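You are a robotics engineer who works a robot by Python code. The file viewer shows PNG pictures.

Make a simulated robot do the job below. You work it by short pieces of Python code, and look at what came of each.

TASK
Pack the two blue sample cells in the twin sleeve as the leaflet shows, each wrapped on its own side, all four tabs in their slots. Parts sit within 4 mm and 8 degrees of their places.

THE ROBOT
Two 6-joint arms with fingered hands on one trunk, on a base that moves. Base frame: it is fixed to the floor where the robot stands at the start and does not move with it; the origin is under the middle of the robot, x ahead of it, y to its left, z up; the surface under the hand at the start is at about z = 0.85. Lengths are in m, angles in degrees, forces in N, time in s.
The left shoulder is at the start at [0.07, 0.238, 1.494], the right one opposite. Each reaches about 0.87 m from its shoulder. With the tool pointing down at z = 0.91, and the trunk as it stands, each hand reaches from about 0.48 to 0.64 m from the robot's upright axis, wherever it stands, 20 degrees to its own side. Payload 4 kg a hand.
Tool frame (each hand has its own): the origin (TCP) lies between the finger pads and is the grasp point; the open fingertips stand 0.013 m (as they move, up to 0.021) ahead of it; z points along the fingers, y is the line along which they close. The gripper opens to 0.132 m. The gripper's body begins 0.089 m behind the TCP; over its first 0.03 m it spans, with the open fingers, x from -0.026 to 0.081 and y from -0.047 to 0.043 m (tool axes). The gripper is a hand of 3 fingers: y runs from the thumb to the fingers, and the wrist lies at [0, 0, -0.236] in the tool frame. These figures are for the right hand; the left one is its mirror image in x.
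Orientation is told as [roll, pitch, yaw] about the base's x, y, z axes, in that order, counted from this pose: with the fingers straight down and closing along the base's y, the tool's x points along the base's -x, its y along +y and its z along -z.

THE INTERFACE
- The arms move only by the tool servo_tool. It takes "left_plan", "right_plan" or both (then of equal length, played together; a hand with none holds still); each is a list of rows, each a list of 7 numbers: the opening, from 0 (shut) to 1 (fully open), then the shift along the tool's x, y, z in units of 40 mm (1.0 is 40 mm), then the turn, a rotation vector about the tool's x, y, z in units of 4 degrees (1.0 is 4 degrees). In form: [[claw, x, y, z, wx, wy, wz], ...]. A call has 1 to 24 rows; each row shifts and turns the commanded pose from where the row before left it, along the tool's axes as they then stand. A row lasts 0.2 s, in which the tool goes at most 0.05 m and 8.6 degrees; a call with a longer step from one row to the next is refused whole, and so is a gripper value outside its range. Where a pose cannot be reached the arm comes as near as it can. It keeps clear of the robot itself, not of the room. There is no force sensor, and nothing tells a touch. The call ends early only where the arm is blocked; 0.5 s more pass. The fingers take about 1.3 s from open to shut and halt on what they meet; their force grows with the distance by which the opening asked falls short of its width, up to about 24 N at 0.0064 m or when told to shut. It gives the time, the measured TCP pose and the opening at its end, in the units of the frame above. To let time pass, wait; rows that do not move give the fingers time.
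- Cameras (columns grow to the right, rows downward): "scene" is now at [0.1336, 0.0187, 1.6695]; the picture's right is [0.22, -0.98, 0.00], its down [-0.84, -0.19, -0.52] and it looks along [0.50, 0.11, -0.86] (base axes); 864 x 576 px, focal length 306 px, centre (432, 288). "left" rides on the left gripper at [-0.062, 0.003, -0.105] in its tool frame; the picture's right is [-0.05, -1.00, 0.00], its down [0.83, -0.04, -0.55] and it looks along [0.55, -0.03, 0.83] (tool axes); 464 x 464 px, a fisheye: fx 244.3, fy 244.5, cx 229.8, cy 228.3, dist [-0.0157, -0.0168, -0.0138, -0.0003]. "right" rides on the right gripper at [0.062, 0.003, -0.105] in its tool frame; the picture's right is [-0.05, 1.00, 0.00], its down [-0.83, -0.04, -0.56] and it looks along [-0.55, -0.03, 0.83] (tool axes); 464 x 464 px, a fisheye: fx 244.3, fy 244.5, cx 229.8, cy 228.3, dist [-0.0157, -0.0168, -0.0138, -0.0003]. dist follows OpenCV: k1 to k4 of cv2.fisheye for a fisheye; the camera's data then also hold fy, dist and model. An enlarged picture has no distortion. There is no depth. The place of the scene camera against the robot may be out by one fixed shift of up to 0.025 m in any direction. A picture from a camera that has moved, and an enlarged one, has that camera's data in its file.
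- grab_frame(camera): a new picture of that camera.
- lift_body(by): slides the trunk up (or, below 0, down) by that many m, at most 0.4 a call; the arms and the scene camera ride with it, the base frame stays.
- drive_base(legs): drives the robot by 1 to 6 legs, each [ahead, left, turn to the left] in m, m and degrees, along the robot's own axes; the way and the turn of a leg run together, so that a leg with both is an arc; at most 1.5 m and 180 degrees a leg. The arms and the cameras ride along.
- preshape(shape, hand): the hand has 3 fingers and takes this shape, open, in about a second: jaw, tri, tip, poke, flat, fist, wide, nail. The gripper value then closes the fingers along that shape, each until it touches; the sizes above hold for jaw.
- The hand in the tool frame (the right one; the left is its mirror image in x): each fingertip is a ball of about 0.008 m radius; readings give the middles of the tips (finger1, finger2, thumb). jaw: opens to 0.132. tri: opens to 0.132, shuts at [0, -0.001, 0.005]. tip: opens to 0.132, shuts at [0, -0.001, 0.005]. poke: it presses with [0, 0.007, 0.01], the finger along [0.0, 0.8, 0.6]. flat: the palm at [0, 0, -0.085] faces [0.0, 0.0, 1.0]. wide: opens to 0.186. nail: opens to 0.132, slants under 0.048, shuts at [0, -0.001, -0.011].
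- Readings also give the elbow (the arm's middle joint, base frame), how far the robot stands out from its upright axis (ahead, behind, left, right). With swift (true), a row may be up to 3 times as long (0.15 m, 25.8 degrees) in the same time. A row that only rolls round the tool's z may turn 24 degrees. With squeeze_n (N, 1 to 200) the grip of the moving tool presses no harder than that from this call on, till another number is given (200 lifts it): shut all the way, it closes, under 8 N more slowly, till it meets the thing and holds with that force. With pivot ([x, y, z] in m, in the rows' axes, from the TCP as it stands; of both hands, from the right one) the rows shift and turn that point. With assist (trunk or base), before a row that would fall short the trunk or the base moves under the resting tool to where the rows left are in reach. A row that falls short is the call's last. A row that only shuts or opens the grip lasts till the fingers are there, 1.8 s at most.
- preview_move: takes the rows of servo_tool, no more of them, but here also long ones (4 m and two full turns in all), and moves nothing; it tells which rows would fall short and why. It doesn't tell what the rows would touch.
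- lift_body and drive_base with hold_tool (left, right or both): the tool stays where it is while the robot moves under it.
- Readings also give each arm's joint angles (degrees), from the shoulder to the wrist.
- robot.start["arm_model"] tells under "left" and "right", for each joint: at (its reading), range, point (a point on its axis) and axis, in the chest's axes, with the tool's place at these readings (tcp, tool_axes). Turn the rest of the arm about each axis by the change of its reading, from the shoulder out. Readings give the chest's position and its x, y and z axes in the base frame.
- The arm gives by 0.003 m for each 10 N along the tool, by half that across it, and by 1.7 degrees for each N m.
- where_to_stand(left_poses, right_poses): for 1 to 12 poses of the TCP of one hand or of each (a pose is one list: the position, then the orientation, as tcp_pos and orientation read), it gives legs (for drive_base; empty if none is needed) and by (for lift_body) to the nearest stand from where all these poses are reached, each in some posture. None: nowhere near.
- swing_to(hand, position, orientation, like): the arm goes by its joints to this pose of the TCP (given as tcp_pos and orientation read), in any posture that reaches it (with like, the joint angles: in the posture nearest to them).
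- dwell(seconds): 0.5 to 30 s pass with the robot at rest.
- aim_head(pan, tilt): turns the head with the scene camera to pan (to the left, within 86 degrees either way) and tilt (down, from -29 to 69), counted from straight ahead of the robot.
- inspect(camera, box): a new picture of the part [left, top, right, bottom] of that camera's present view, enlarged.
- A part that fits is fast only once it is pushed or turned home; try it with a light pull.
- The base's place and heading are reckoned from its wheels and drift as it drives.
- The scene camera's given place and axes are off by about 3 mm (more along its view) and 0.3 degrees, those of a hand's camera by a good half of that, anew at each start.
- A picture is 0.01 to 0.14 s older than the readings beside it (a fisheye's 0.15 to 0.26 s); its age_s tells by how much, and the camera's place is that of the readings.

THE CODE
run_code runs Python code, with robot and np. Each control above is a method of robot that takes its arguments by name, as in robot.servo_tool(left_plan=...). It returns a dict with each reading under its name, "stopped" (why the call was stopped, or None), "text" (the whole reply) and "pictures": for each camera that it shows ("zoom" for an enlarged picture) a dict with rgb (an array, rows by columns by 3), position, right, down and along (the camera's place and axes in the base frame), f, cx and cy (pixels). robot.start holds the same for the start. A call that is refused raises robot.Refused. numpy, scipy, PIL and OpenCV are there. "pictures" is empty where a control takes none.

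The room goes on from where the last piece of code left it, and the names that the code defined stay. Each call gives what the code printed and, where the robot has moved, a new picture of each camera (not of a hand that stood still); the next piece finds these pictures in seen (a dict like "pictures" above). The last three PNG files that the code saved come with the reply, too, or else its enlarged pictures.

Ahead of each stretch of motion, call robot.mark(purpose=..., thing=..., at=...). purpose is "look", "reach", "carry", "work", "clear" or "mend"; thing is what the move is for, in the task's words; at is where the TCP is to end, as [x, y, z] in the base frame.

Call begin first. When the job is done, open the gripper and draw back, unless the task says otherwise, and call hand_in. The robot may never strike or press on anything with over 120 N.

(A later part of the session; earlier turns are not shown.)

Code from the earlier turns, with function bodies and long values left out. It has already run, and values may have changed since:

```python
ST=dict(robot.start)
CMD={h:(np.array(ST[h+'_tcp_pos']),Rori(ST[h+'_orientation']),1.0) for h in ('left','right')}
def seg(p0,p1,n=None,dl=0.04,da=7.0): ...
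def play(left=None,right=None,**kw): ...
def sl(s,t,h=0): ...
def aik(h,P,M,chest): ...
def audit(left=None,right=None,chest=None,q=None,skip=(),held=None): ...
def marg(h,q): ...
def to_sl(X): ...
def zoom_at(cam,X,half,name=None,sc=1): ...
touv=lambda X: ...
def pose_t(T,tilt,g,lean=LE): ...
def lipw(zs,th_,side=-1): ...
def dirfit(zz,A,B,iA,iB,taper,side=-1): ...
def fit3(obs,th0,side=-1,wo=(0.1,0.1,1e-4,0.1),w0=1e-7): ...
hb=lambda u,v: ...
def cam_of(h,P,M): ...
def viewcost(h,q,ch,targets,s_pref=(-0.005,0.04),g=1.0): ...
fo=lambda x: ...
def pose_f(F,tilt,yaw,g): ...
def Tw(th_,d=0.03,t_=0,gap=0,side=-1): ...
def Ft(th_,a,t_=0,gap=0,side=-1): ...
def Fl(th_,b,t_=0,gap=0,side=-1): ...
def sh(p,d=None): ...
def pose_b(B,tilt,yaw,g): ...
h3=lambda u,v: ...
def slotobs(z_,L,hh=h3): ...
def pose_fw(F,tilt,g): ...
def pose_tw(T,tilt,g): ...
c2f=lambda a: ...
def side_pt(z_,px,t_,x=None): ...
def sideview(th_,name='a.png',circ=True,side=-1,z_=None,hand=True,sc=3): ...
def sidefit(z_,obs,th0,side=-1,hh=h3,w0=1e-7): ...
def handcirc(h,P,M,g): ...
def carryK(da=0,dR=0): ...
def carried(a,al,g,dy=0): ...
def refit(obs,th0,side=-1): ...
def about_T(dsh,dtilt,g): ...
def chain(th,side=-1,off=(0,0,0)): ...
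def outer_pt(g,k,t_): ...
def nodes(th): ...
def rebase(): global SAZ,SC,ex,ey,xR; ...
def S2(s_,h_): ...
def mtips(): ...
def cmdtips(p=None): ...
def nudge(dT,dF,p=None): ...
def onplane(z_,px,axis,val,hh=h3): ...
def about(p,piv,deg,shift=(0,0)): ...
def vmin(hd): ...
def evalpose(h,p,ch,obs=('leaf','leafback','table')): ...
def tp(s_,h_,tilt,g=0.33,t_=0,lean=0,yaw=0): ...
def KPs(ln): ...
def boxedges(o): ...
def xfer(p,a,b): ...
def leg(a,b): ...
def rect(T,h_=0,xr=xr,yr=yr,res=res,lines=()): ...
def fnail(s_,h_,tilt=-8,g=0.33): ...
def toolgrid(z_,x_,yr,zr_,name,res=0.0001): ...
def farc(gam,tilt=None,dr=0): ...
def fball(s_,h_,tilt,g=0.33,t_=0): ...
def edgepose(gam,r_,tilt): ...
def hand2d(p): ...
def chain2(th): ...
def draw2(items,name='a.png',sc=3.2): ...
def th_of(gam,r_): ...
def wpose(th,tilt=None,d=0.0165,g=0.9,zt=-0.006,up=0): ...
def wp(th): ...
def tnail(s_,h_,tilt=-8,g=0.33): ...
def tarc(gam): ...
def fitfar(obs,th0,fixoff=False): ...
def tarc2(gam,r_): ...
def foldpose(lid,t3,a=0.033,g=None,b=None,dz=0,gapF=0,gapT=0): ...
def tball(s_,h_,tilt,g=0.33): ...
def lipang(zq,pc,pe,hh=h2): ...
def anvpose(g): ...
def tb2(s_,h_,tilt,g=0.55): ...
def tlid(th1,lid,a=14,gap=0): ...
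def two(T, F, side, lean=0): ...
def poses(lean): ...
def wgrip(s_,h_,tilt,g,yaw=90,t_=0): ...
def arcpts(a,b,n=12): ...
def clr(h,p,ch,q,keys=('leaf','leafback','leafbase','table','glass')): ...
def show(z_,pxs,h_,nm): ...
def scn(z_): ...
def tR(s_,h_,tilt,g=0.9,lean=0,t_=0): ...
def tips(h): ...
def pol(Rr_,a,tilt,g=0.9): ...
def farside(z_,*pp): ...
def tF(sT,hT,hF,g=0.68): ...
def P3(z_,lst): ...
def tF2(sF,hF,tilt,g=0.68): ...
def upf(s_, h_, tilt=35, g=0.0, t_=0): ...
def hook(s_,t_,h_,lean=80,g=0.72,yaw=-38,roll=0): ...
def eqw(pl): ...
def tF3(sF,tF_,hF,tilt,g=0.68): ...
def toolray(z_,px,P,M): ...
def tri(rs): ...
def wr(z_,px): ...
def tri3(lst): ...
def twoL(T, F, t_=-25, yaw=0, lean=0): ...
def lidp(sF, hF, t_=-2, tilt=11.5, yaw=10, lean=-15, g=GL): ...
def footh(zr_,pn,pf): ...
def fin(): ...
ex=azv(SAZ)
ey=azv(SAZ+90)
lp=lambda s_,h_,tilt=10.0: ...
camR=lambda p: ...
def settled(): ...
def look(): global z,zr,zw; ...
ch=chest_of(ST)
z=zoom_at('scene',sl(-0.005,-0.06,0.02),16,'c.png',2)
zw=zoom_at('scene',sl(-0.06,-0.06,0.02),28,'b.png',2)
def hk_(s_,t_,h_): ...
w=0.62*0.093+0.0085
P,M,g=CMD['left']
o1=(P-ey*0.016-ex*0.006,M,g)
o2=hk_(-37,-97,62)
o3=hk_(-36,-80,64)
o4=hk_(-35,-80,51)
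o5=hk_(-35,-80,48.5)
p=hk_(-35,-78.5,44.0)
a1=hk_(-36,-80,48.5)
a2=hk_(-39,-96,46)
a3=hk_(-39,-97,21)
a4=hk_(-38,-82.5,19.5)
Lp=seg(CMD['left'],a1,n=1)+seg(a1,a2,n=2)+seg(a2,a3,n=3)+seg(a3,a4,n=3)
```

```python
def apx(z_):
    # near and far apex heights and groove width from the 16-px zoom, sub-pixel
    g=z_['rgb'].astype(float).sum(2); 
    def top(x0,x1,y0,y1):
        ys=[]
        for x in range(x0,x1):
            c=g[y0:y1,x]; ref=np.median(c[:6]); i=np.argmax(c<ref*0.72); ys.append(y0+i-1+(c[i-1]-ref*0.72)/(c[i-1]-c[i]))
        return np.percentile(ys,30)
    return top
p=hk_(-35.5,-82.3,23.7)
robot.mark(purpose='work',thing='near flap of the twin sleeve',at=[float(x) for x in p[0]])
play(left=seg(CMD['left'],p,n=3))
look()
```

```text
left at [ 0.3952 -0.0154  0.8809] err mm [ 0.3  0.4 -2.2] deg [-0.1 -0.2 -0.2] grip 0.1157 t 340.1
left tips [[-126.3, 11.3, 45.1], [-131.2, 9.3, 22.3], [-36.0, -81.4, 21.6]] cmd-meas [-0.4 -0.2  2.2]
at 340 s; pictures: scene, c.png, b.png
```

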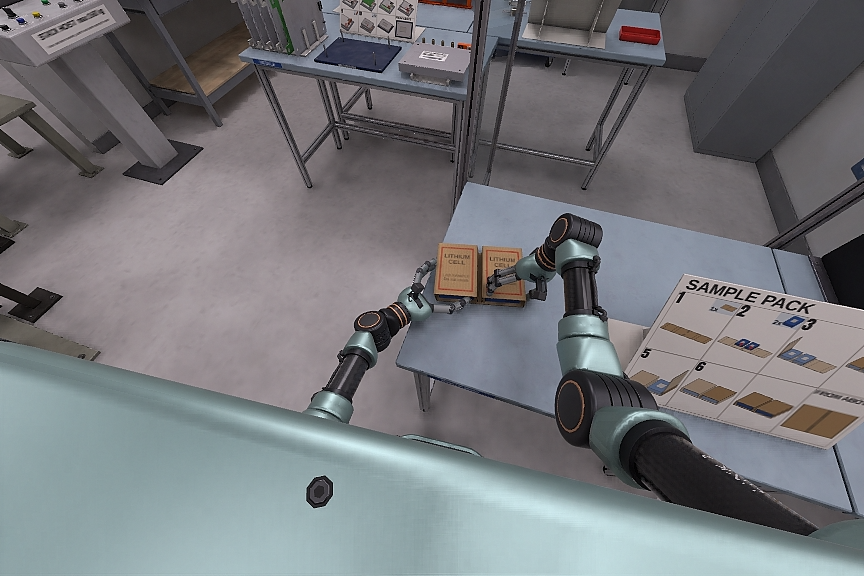

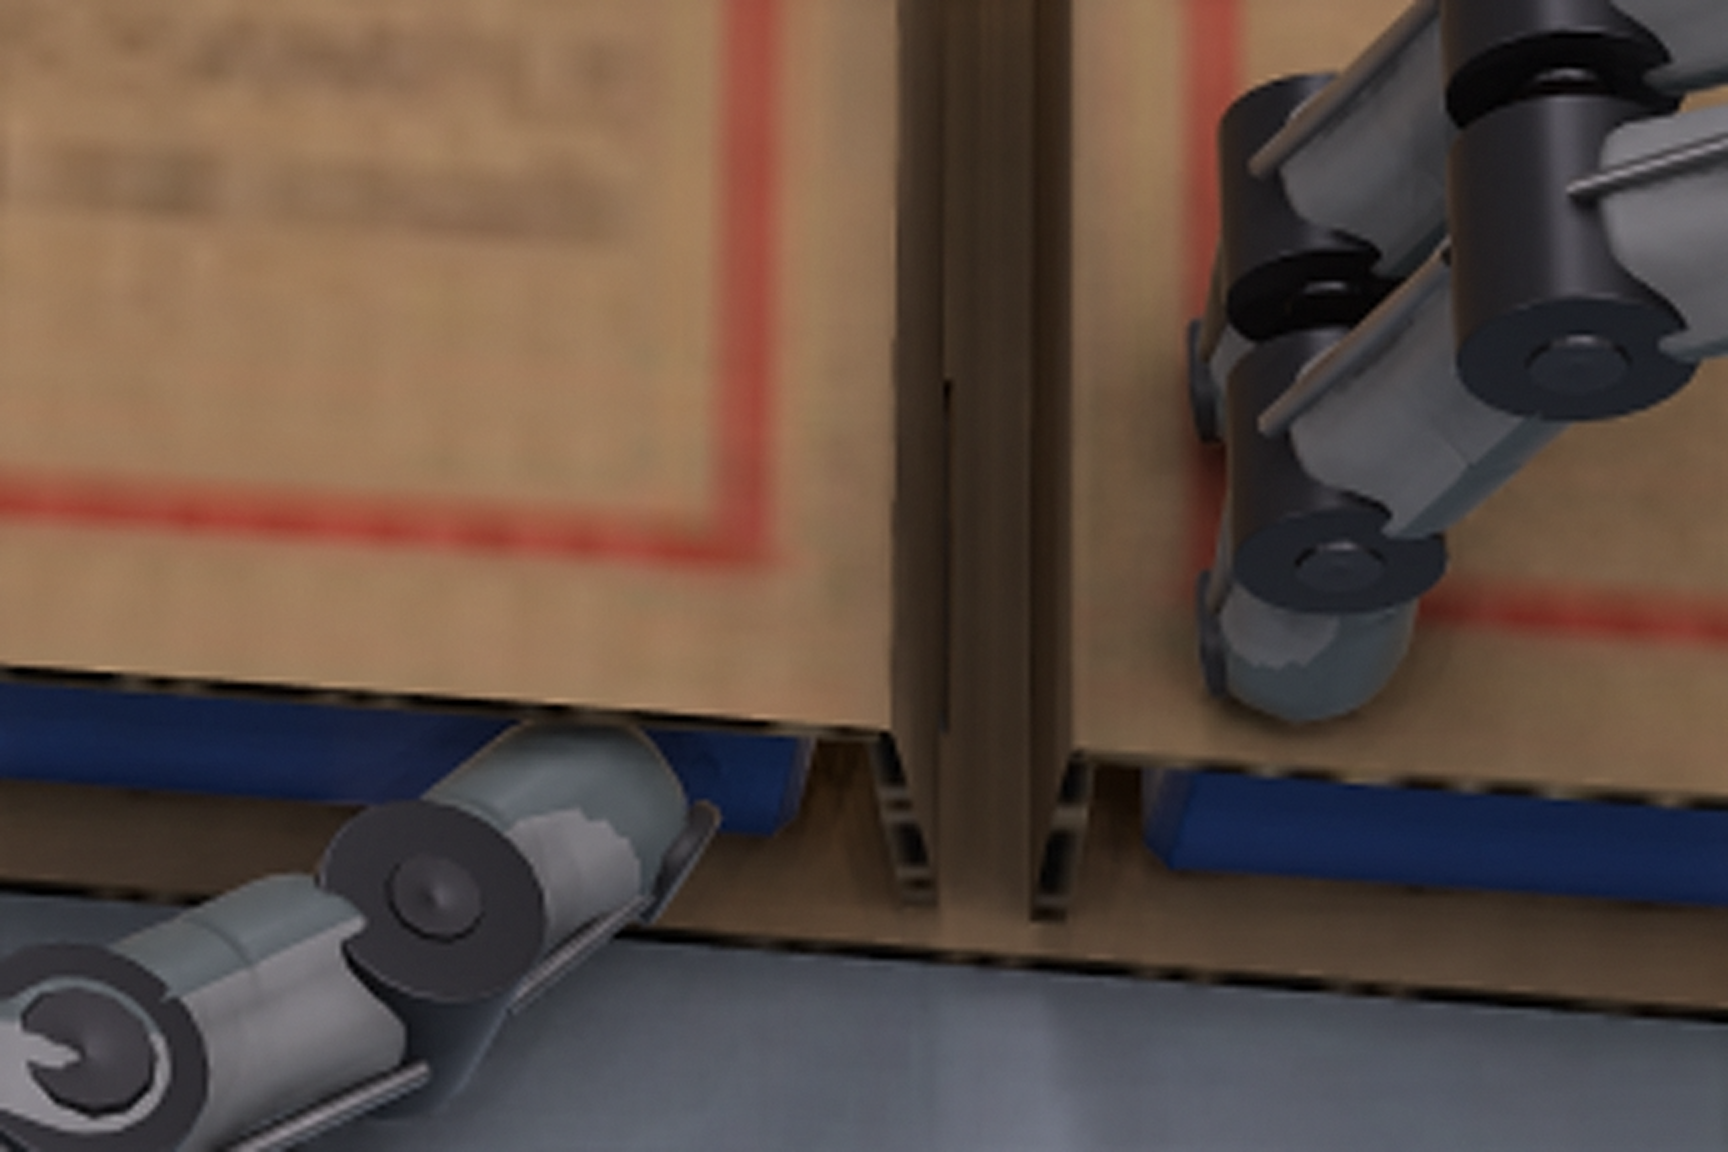

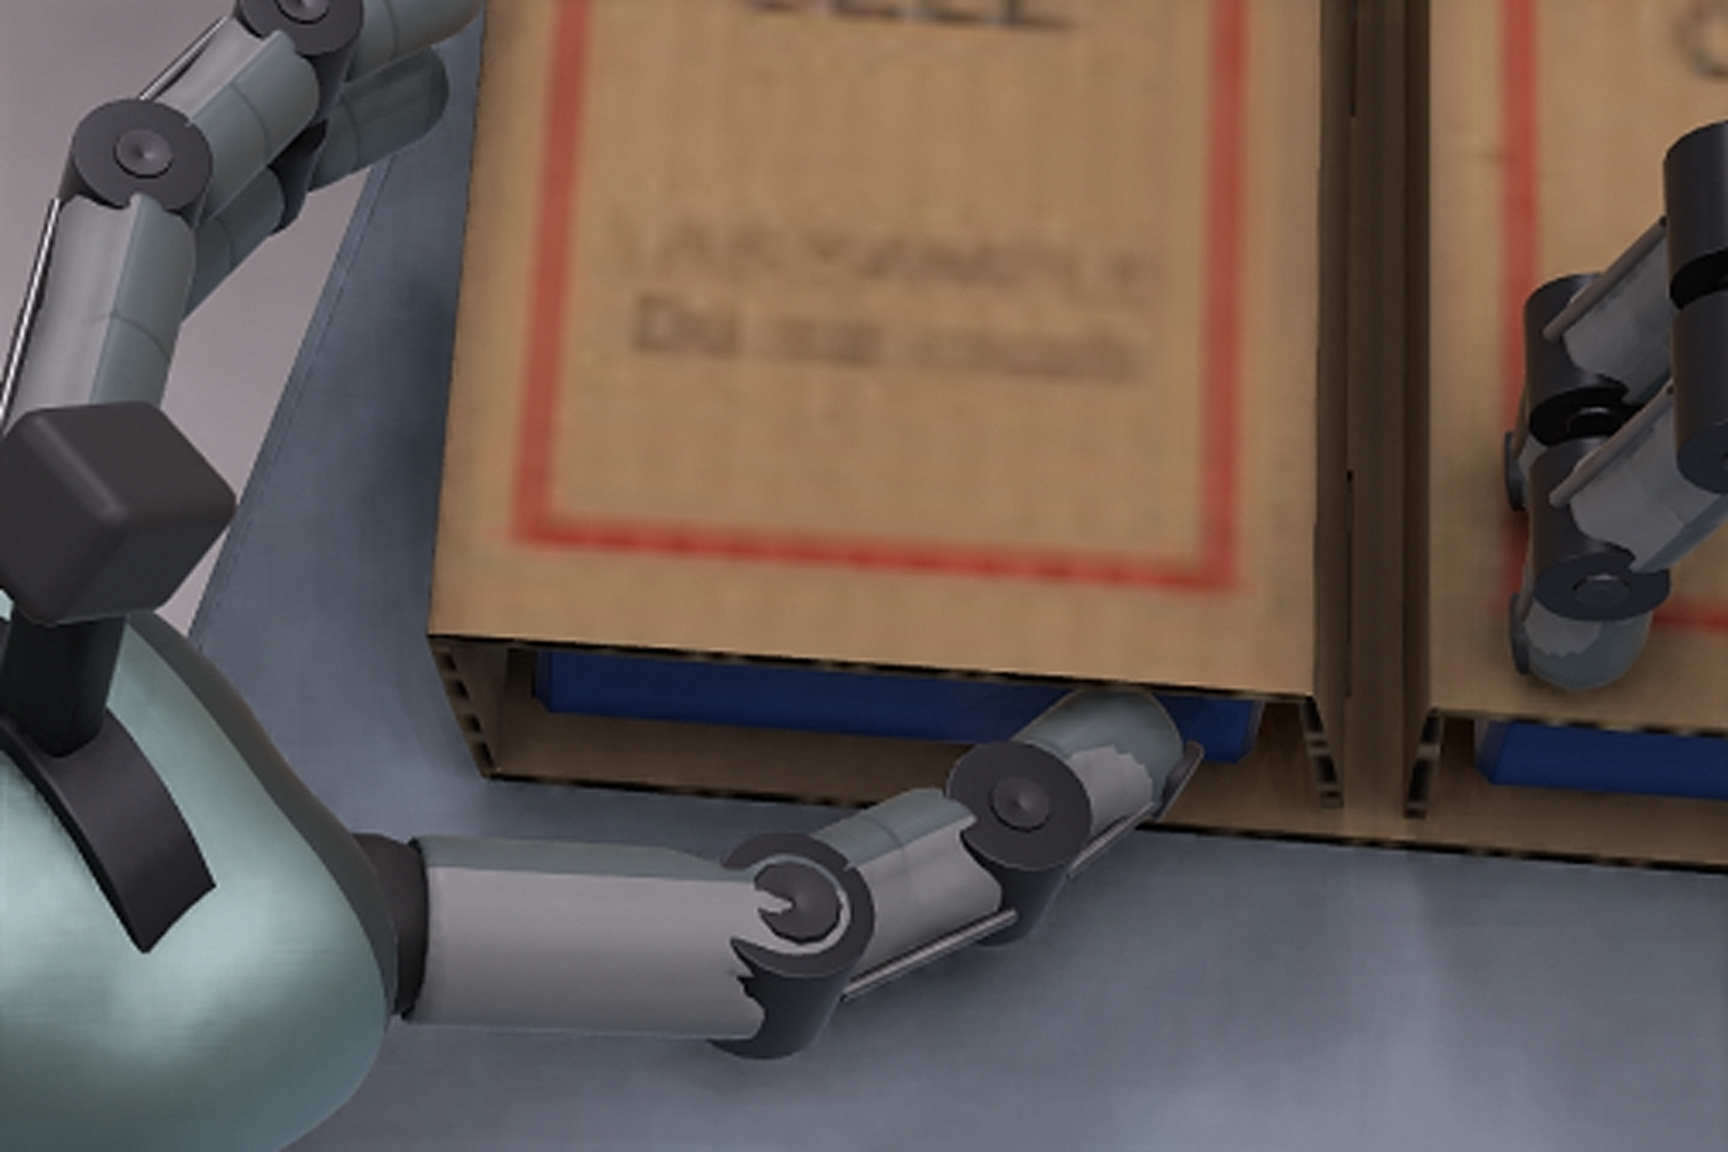

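```python
def redm(z_=None):
    z_=z_ or zoom_at('scene',sl(-0.005,-0.06,0.02),16)
    I=z_['rgb'].astype(float); r=(I[...,0]-I[...,1])/(I[...,0]+I[...,1]+1)
    def cen(v):
        v=v-np.median(v); k=np.argmax(v); w_=np.clip(v-0.4*v[k],0,None); w_[:max(0,k-16)]=0; w_[k+17:]=0; return (w_*np.arange(len(v))).sum()/w_.sum()
    xn=330+cen(r[100:200,330:440].mean(0)); xf=560+cen(r[20:110,560:660].mean(0))
    x0=int(xn)-70; yn=220+cen(r[220:330,x0:x0+40].mean(1)); x1=int(xf)+160; yf=250+cen(r[250:360,x1:x1+60].mean(1))
    return np.array([xf-xn,yf-yn-0.068*((x1+30)-(x0+20))])
m0=np.mean([redm() for _ in range(3)],0); print(m0,[ (redm()-m0).round(2).tolist() for _ in range(3)])
def state():
    m=np.mean([redm() for _ in range(2)],0)-m0
    return round(float(-m[0]/6.4),2),round(float(1.45+m[1]/2.6/0.82),2)   # lid shift inward, lip foot height (mm)
hc=23.7
robot.mark(purpose='work',thing='near flap of the twin sleeve',at=[float(x) for x in hk_(-35,-82.3,25.5)[0]])
for k in range(4):
    hc+=1.0 if k==0 else 0.5
    play(left=[hk_(-35.3+0.2*k,-82.3,hc)]); st=state(); print(hc,st)
    if st[1]>1.58: break
look()
```

```text
[227.7973   3.6882] [[0.01, 0.02], [0.02, -0.0], [-0.02, -0.0]]
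left at [ 0.3951 -0.0151  0.8811] err mm [ 0.   0.6 -3. ] deg [-0.1 -0.2 -0.2] grip 0.1157 t 340.7
24.7 (-0.02, 1.47)
left at [ 0.395  -0.0161  0.8826] err mm [-0.3 -0.5 -2. ] deg [-0.1 -0.3 -0.1] grip 0.1157 t 341.3
25.2 (0.03, 1.48)
left at [ 0.3949 -0.016   0.8825] err mm [-0.5 -0.6 -2.6] deg [-0.1 -0.2 -0. ] grip 0.1157 t 341.8
25.7 (0.02, 1.48)
left at [ 0.3943 -0.016   0.885 ] err mm [-1.3 -0.7 -0.6] deg [-0.2 -0.1 -0. ] grip 0.1157 t 342.3
26.2 (0.02, 1.49)
left tips [[-127.5, 11.2, 49.3], [-132.5, 9.2, 26.5], [-37.0, -81.1, 25.6]] cmd-meas [ 1.4 -0.2  0.6]
at 342 s; pictures: scene, c.png, b.png
```

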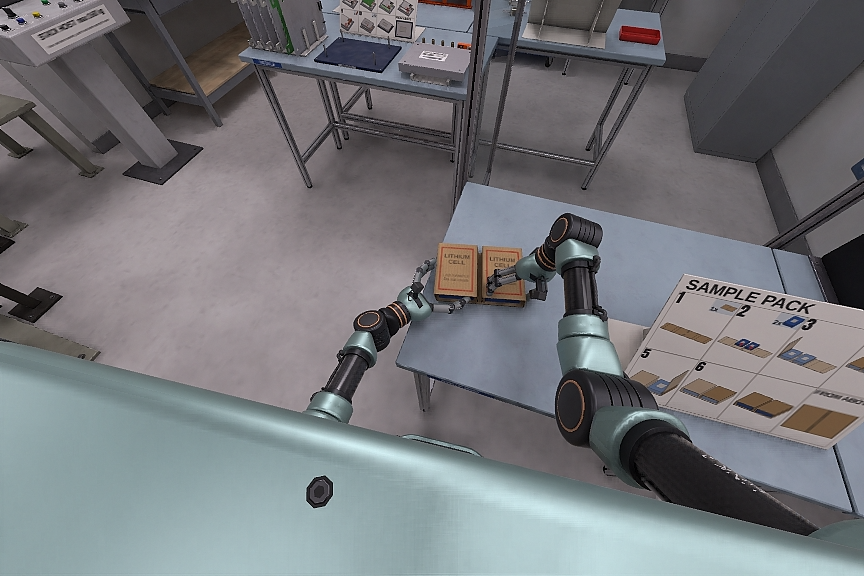

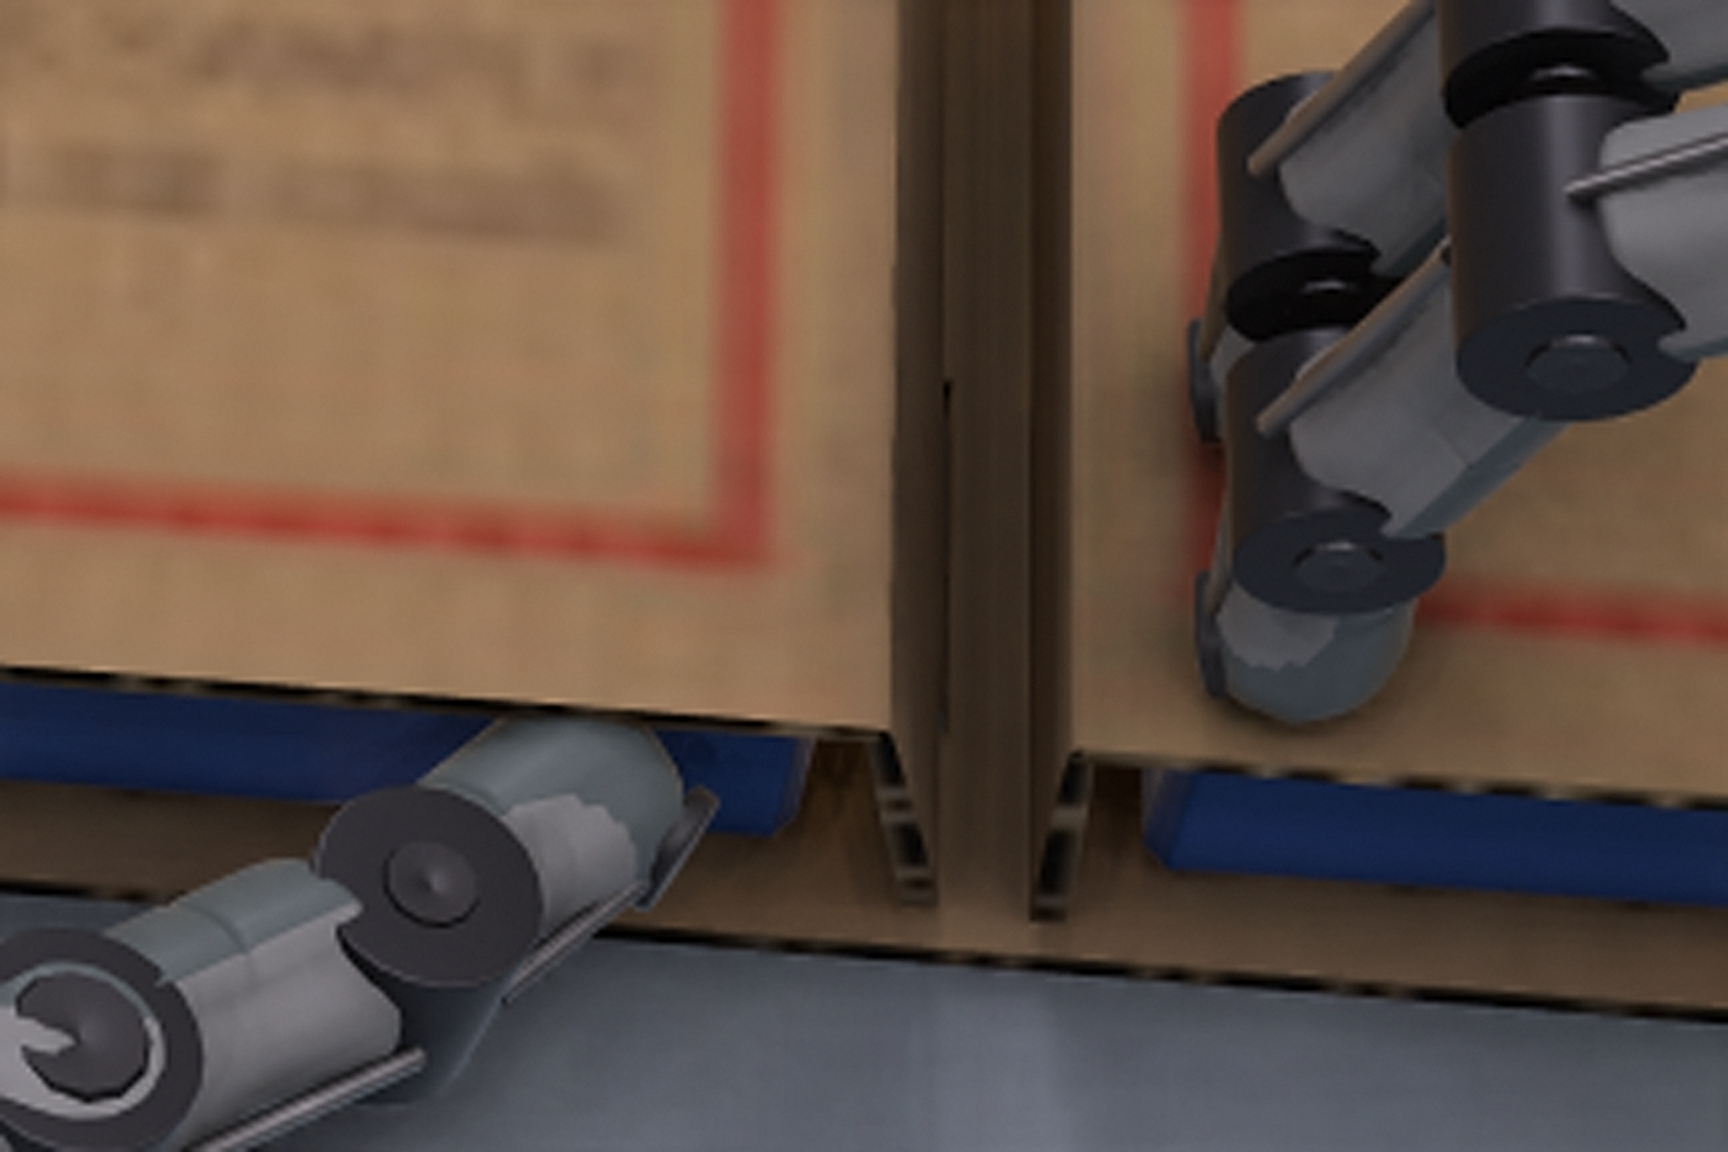

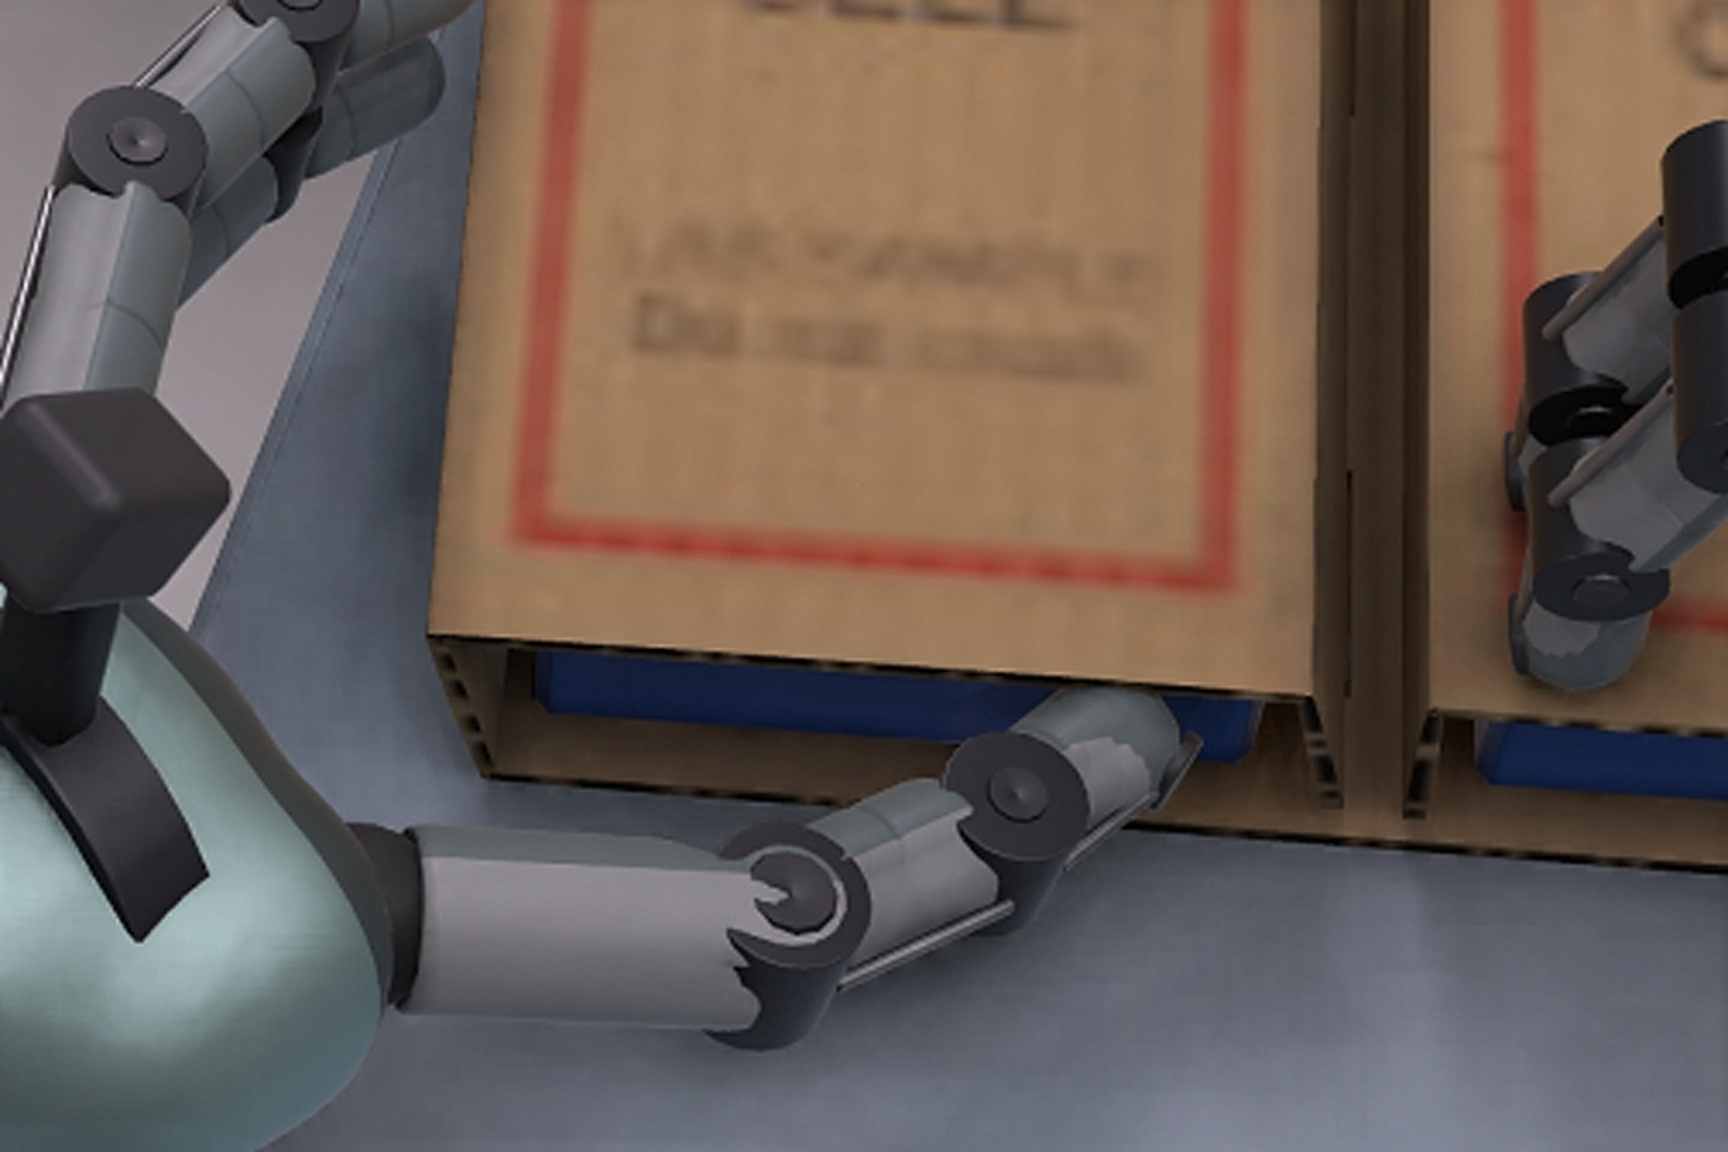

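```python
def state():
    m=np.mean([redm() for _ in range(2)],0)-m0
    return round(float(-m[0]/6.4),2),round(float(1.25+m[1]/3.0/0.82),2)
robot.mark(purpose='work',thing='near flap of the twin sleeve',at=[float(x) for x in hk_(-34,-81,27.5)[0]])
for k in range(4):
    hc+=0.0 if k==0 else 0.5
    play(left=[hk_(-34.2+0.2*k,-81.0,hc)]); st=state(); print(hc,st)
    if st[1]>1.38: break
look()
zr=zoom_at('right',sl(-0.03,-0.085,0.02),40,'d.png',2)
```

```text
left at [ 0.3941 -0.0158  0.8853] err mm [-1.1 -1.8 -0.3] deg [-0.1 -0.1 -0.1] grip 0.1158 t 342.8
26.2 (-0.01, 1.33)
left at [ 0.3941 -0.0155  0.8854] err mm [-1.2 -1.7 -0.7] deg [-0.1 -0.1 -0.1] grip 0.1158 t 343.1
26.7 (0.01, 1.34)
left at [ 0.3942 -0.0155  0.8855] err mm [-1.3 -1.8 -1.1] deg [-0.1 -0.1 -0.1] grip 0.1153 t 343.4
27.2 (0.01, 1.36)
left at [ 0.3949 -0.0146  0.8872] err mm [-0.8 -1.   0.1] deg [-0.1 -0.1 -0.1] grip 0.1153 t 344.1
27.7 (0.03, 21.12)
left tips [[-126.1, 12.0, 51.4], [-131.1, 10.0, 28.7], [-35.3, -80.4, 27.9]] cmd-meas [ 1.2  0.3 -0.1]
at 344 s; pictures: scene, c.png, b.png, d.png
```

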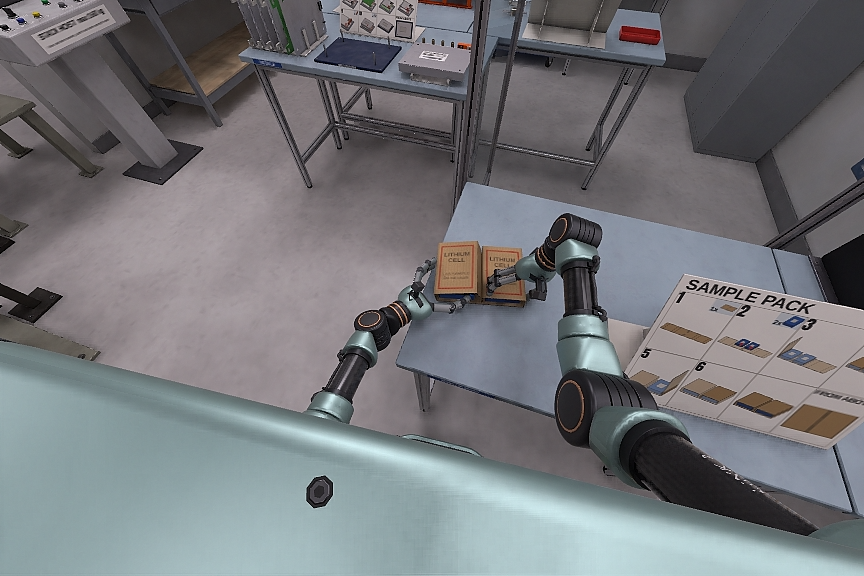

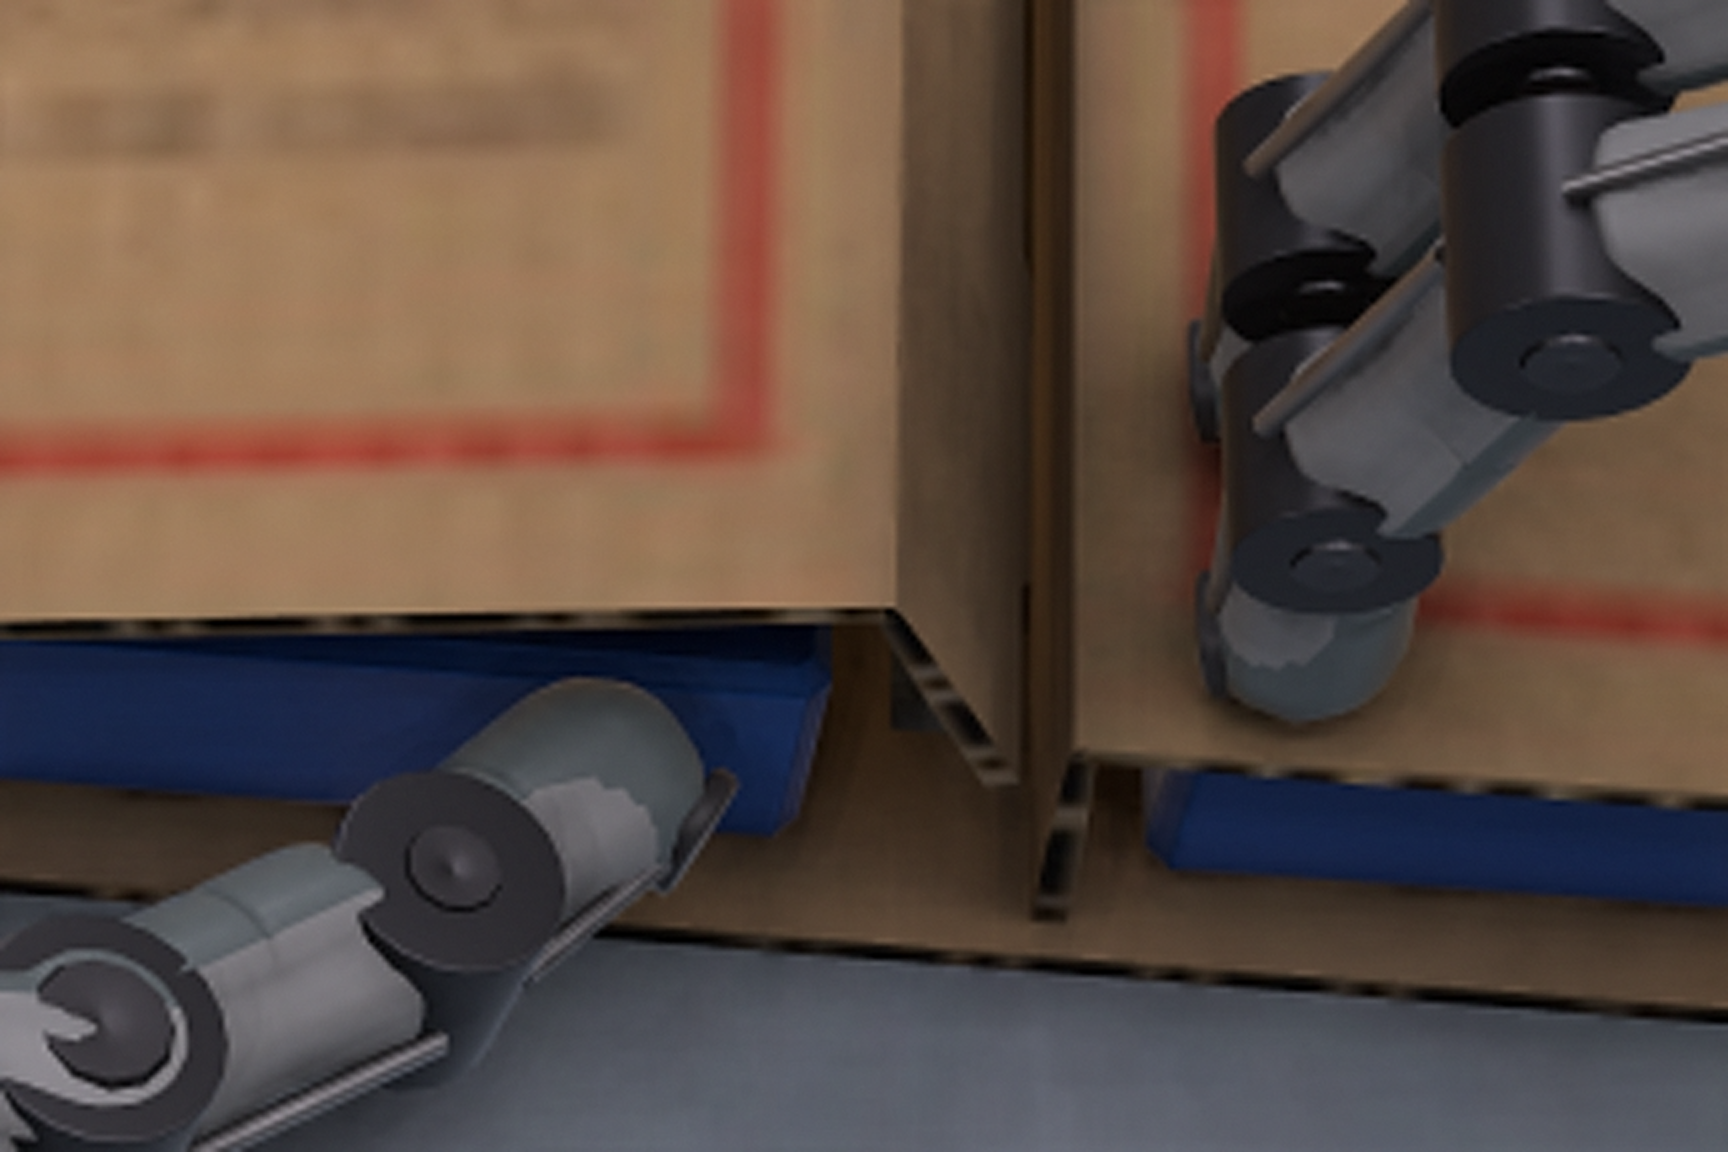

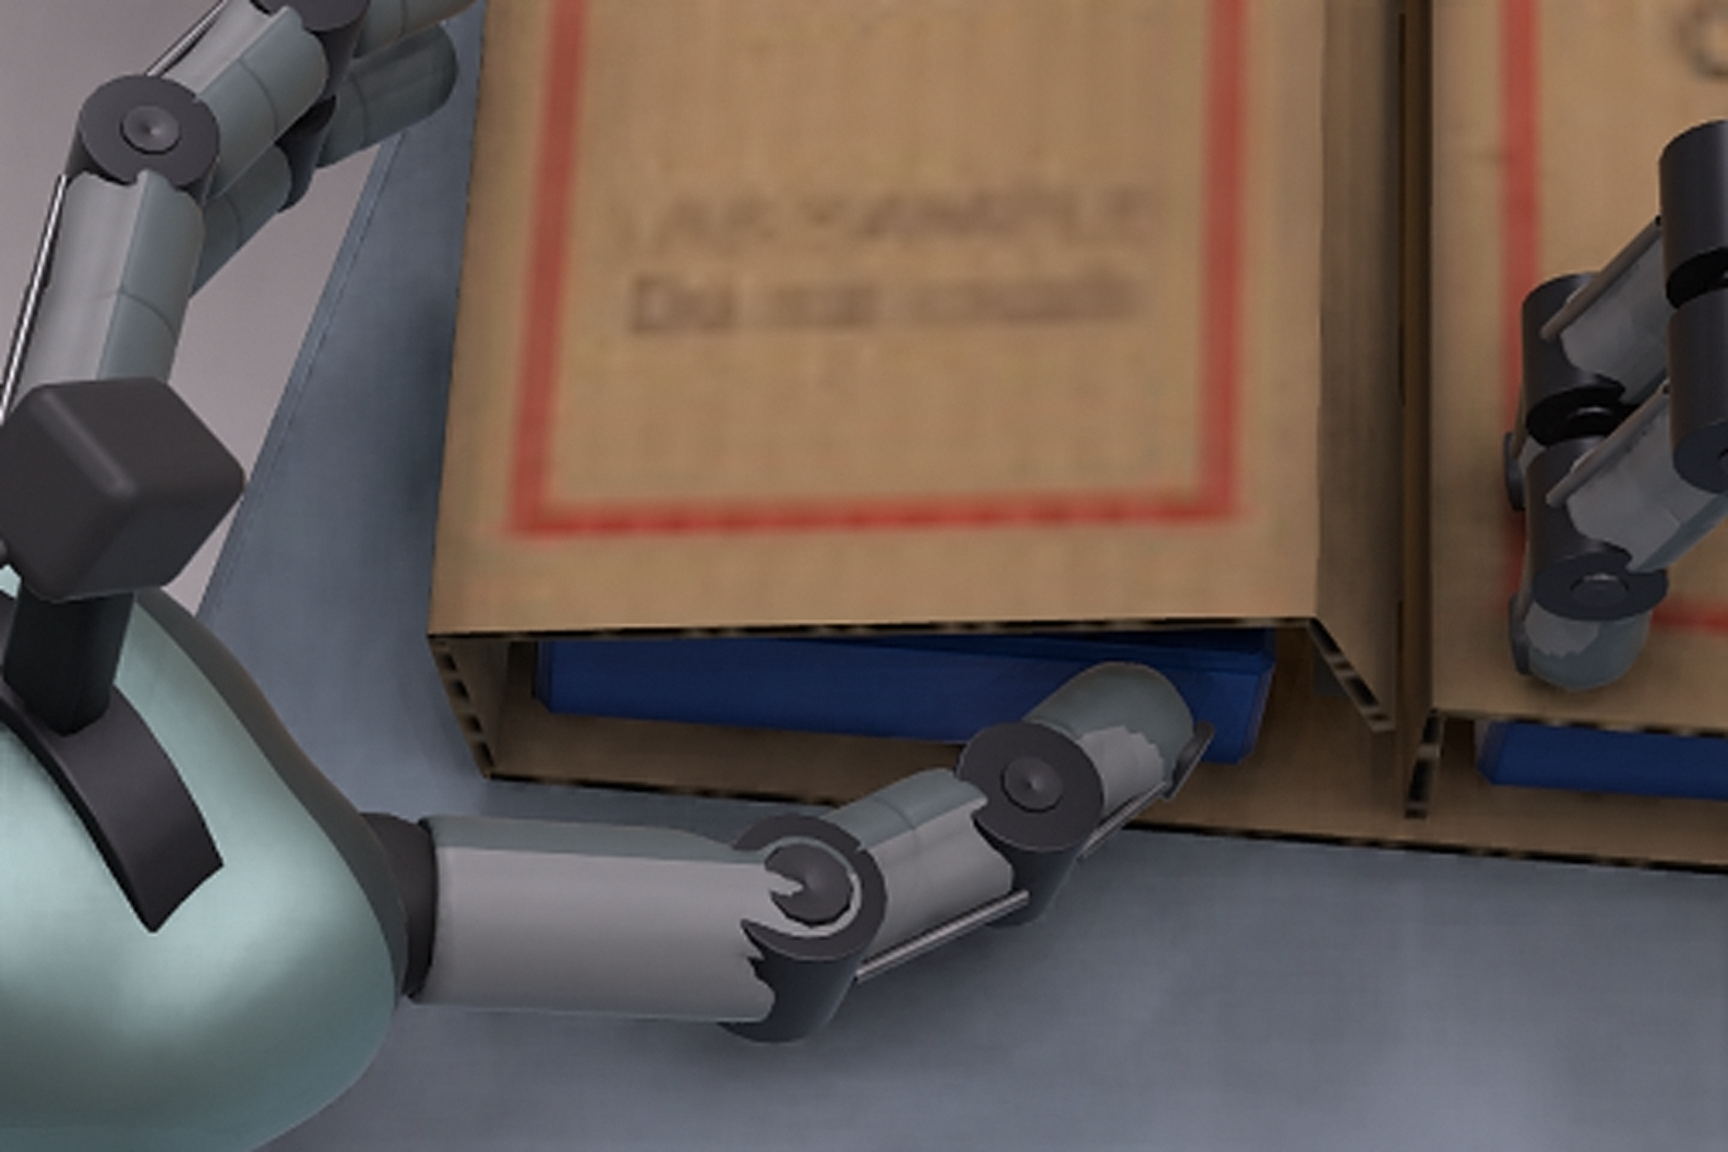

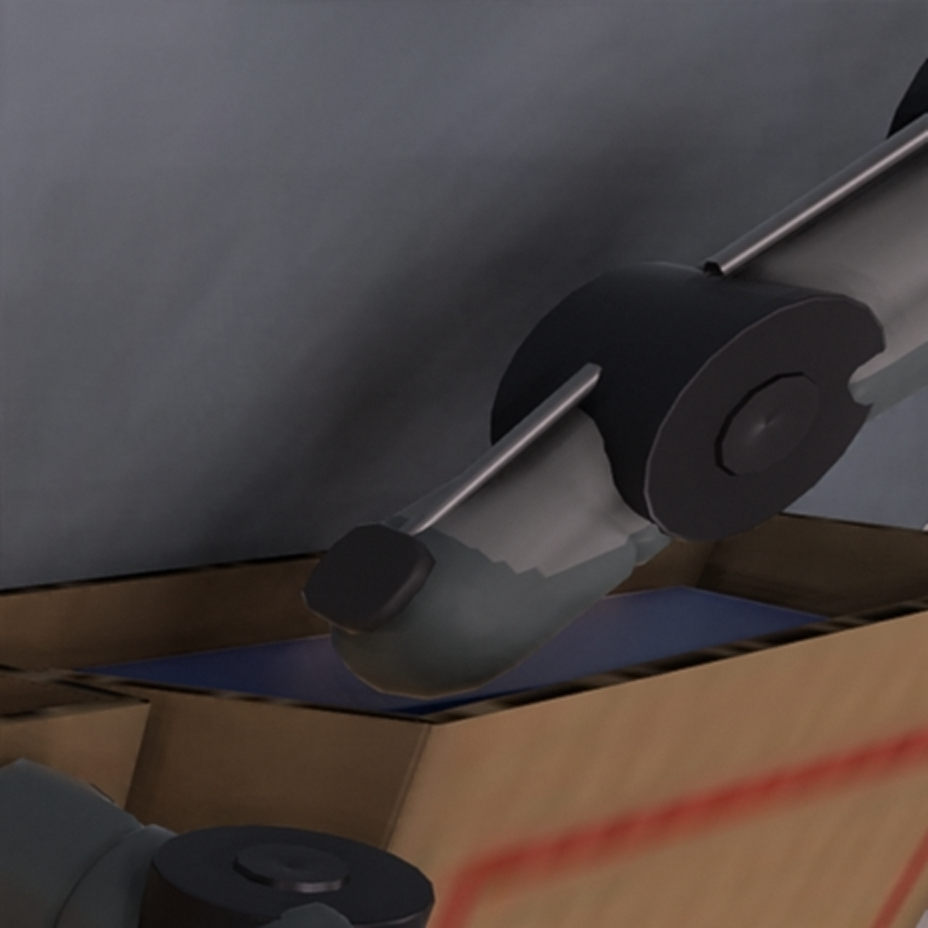

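```python
def look():
    global z,zr,zw
    tips('left')
    z=zoom_at('scene',sl(-0.005,-0.06,0.02),16,'c.png',2)
    zw=zoom_at('scene',sl(-0.06,-0.06,0.02),28,'b.png',2)
p=hk_(-24.5,-82,27.7)
robot.mark(purpose='work',thing='near wall of the twin sleeve',at=[float(x) for x in p[0]])
play(left=seg(CMD['left'],p,n=5))
look()
```

```text
left at [ 0.4016 -0.0111  0.8856] err mm [-1.9 -2.2 -1.5] deg [-0.2 -0.3  0.3] grip 0.116 t 345.6
left tips [[-119.0, 10.5, 49.7], [-125.7, 9.0, 26.7], [-27.2, -82.8, 26.7]] cmd-meas [2.9 0.6 1.5]
at 346 s; pictures: scene, left, c.png, b.png
```

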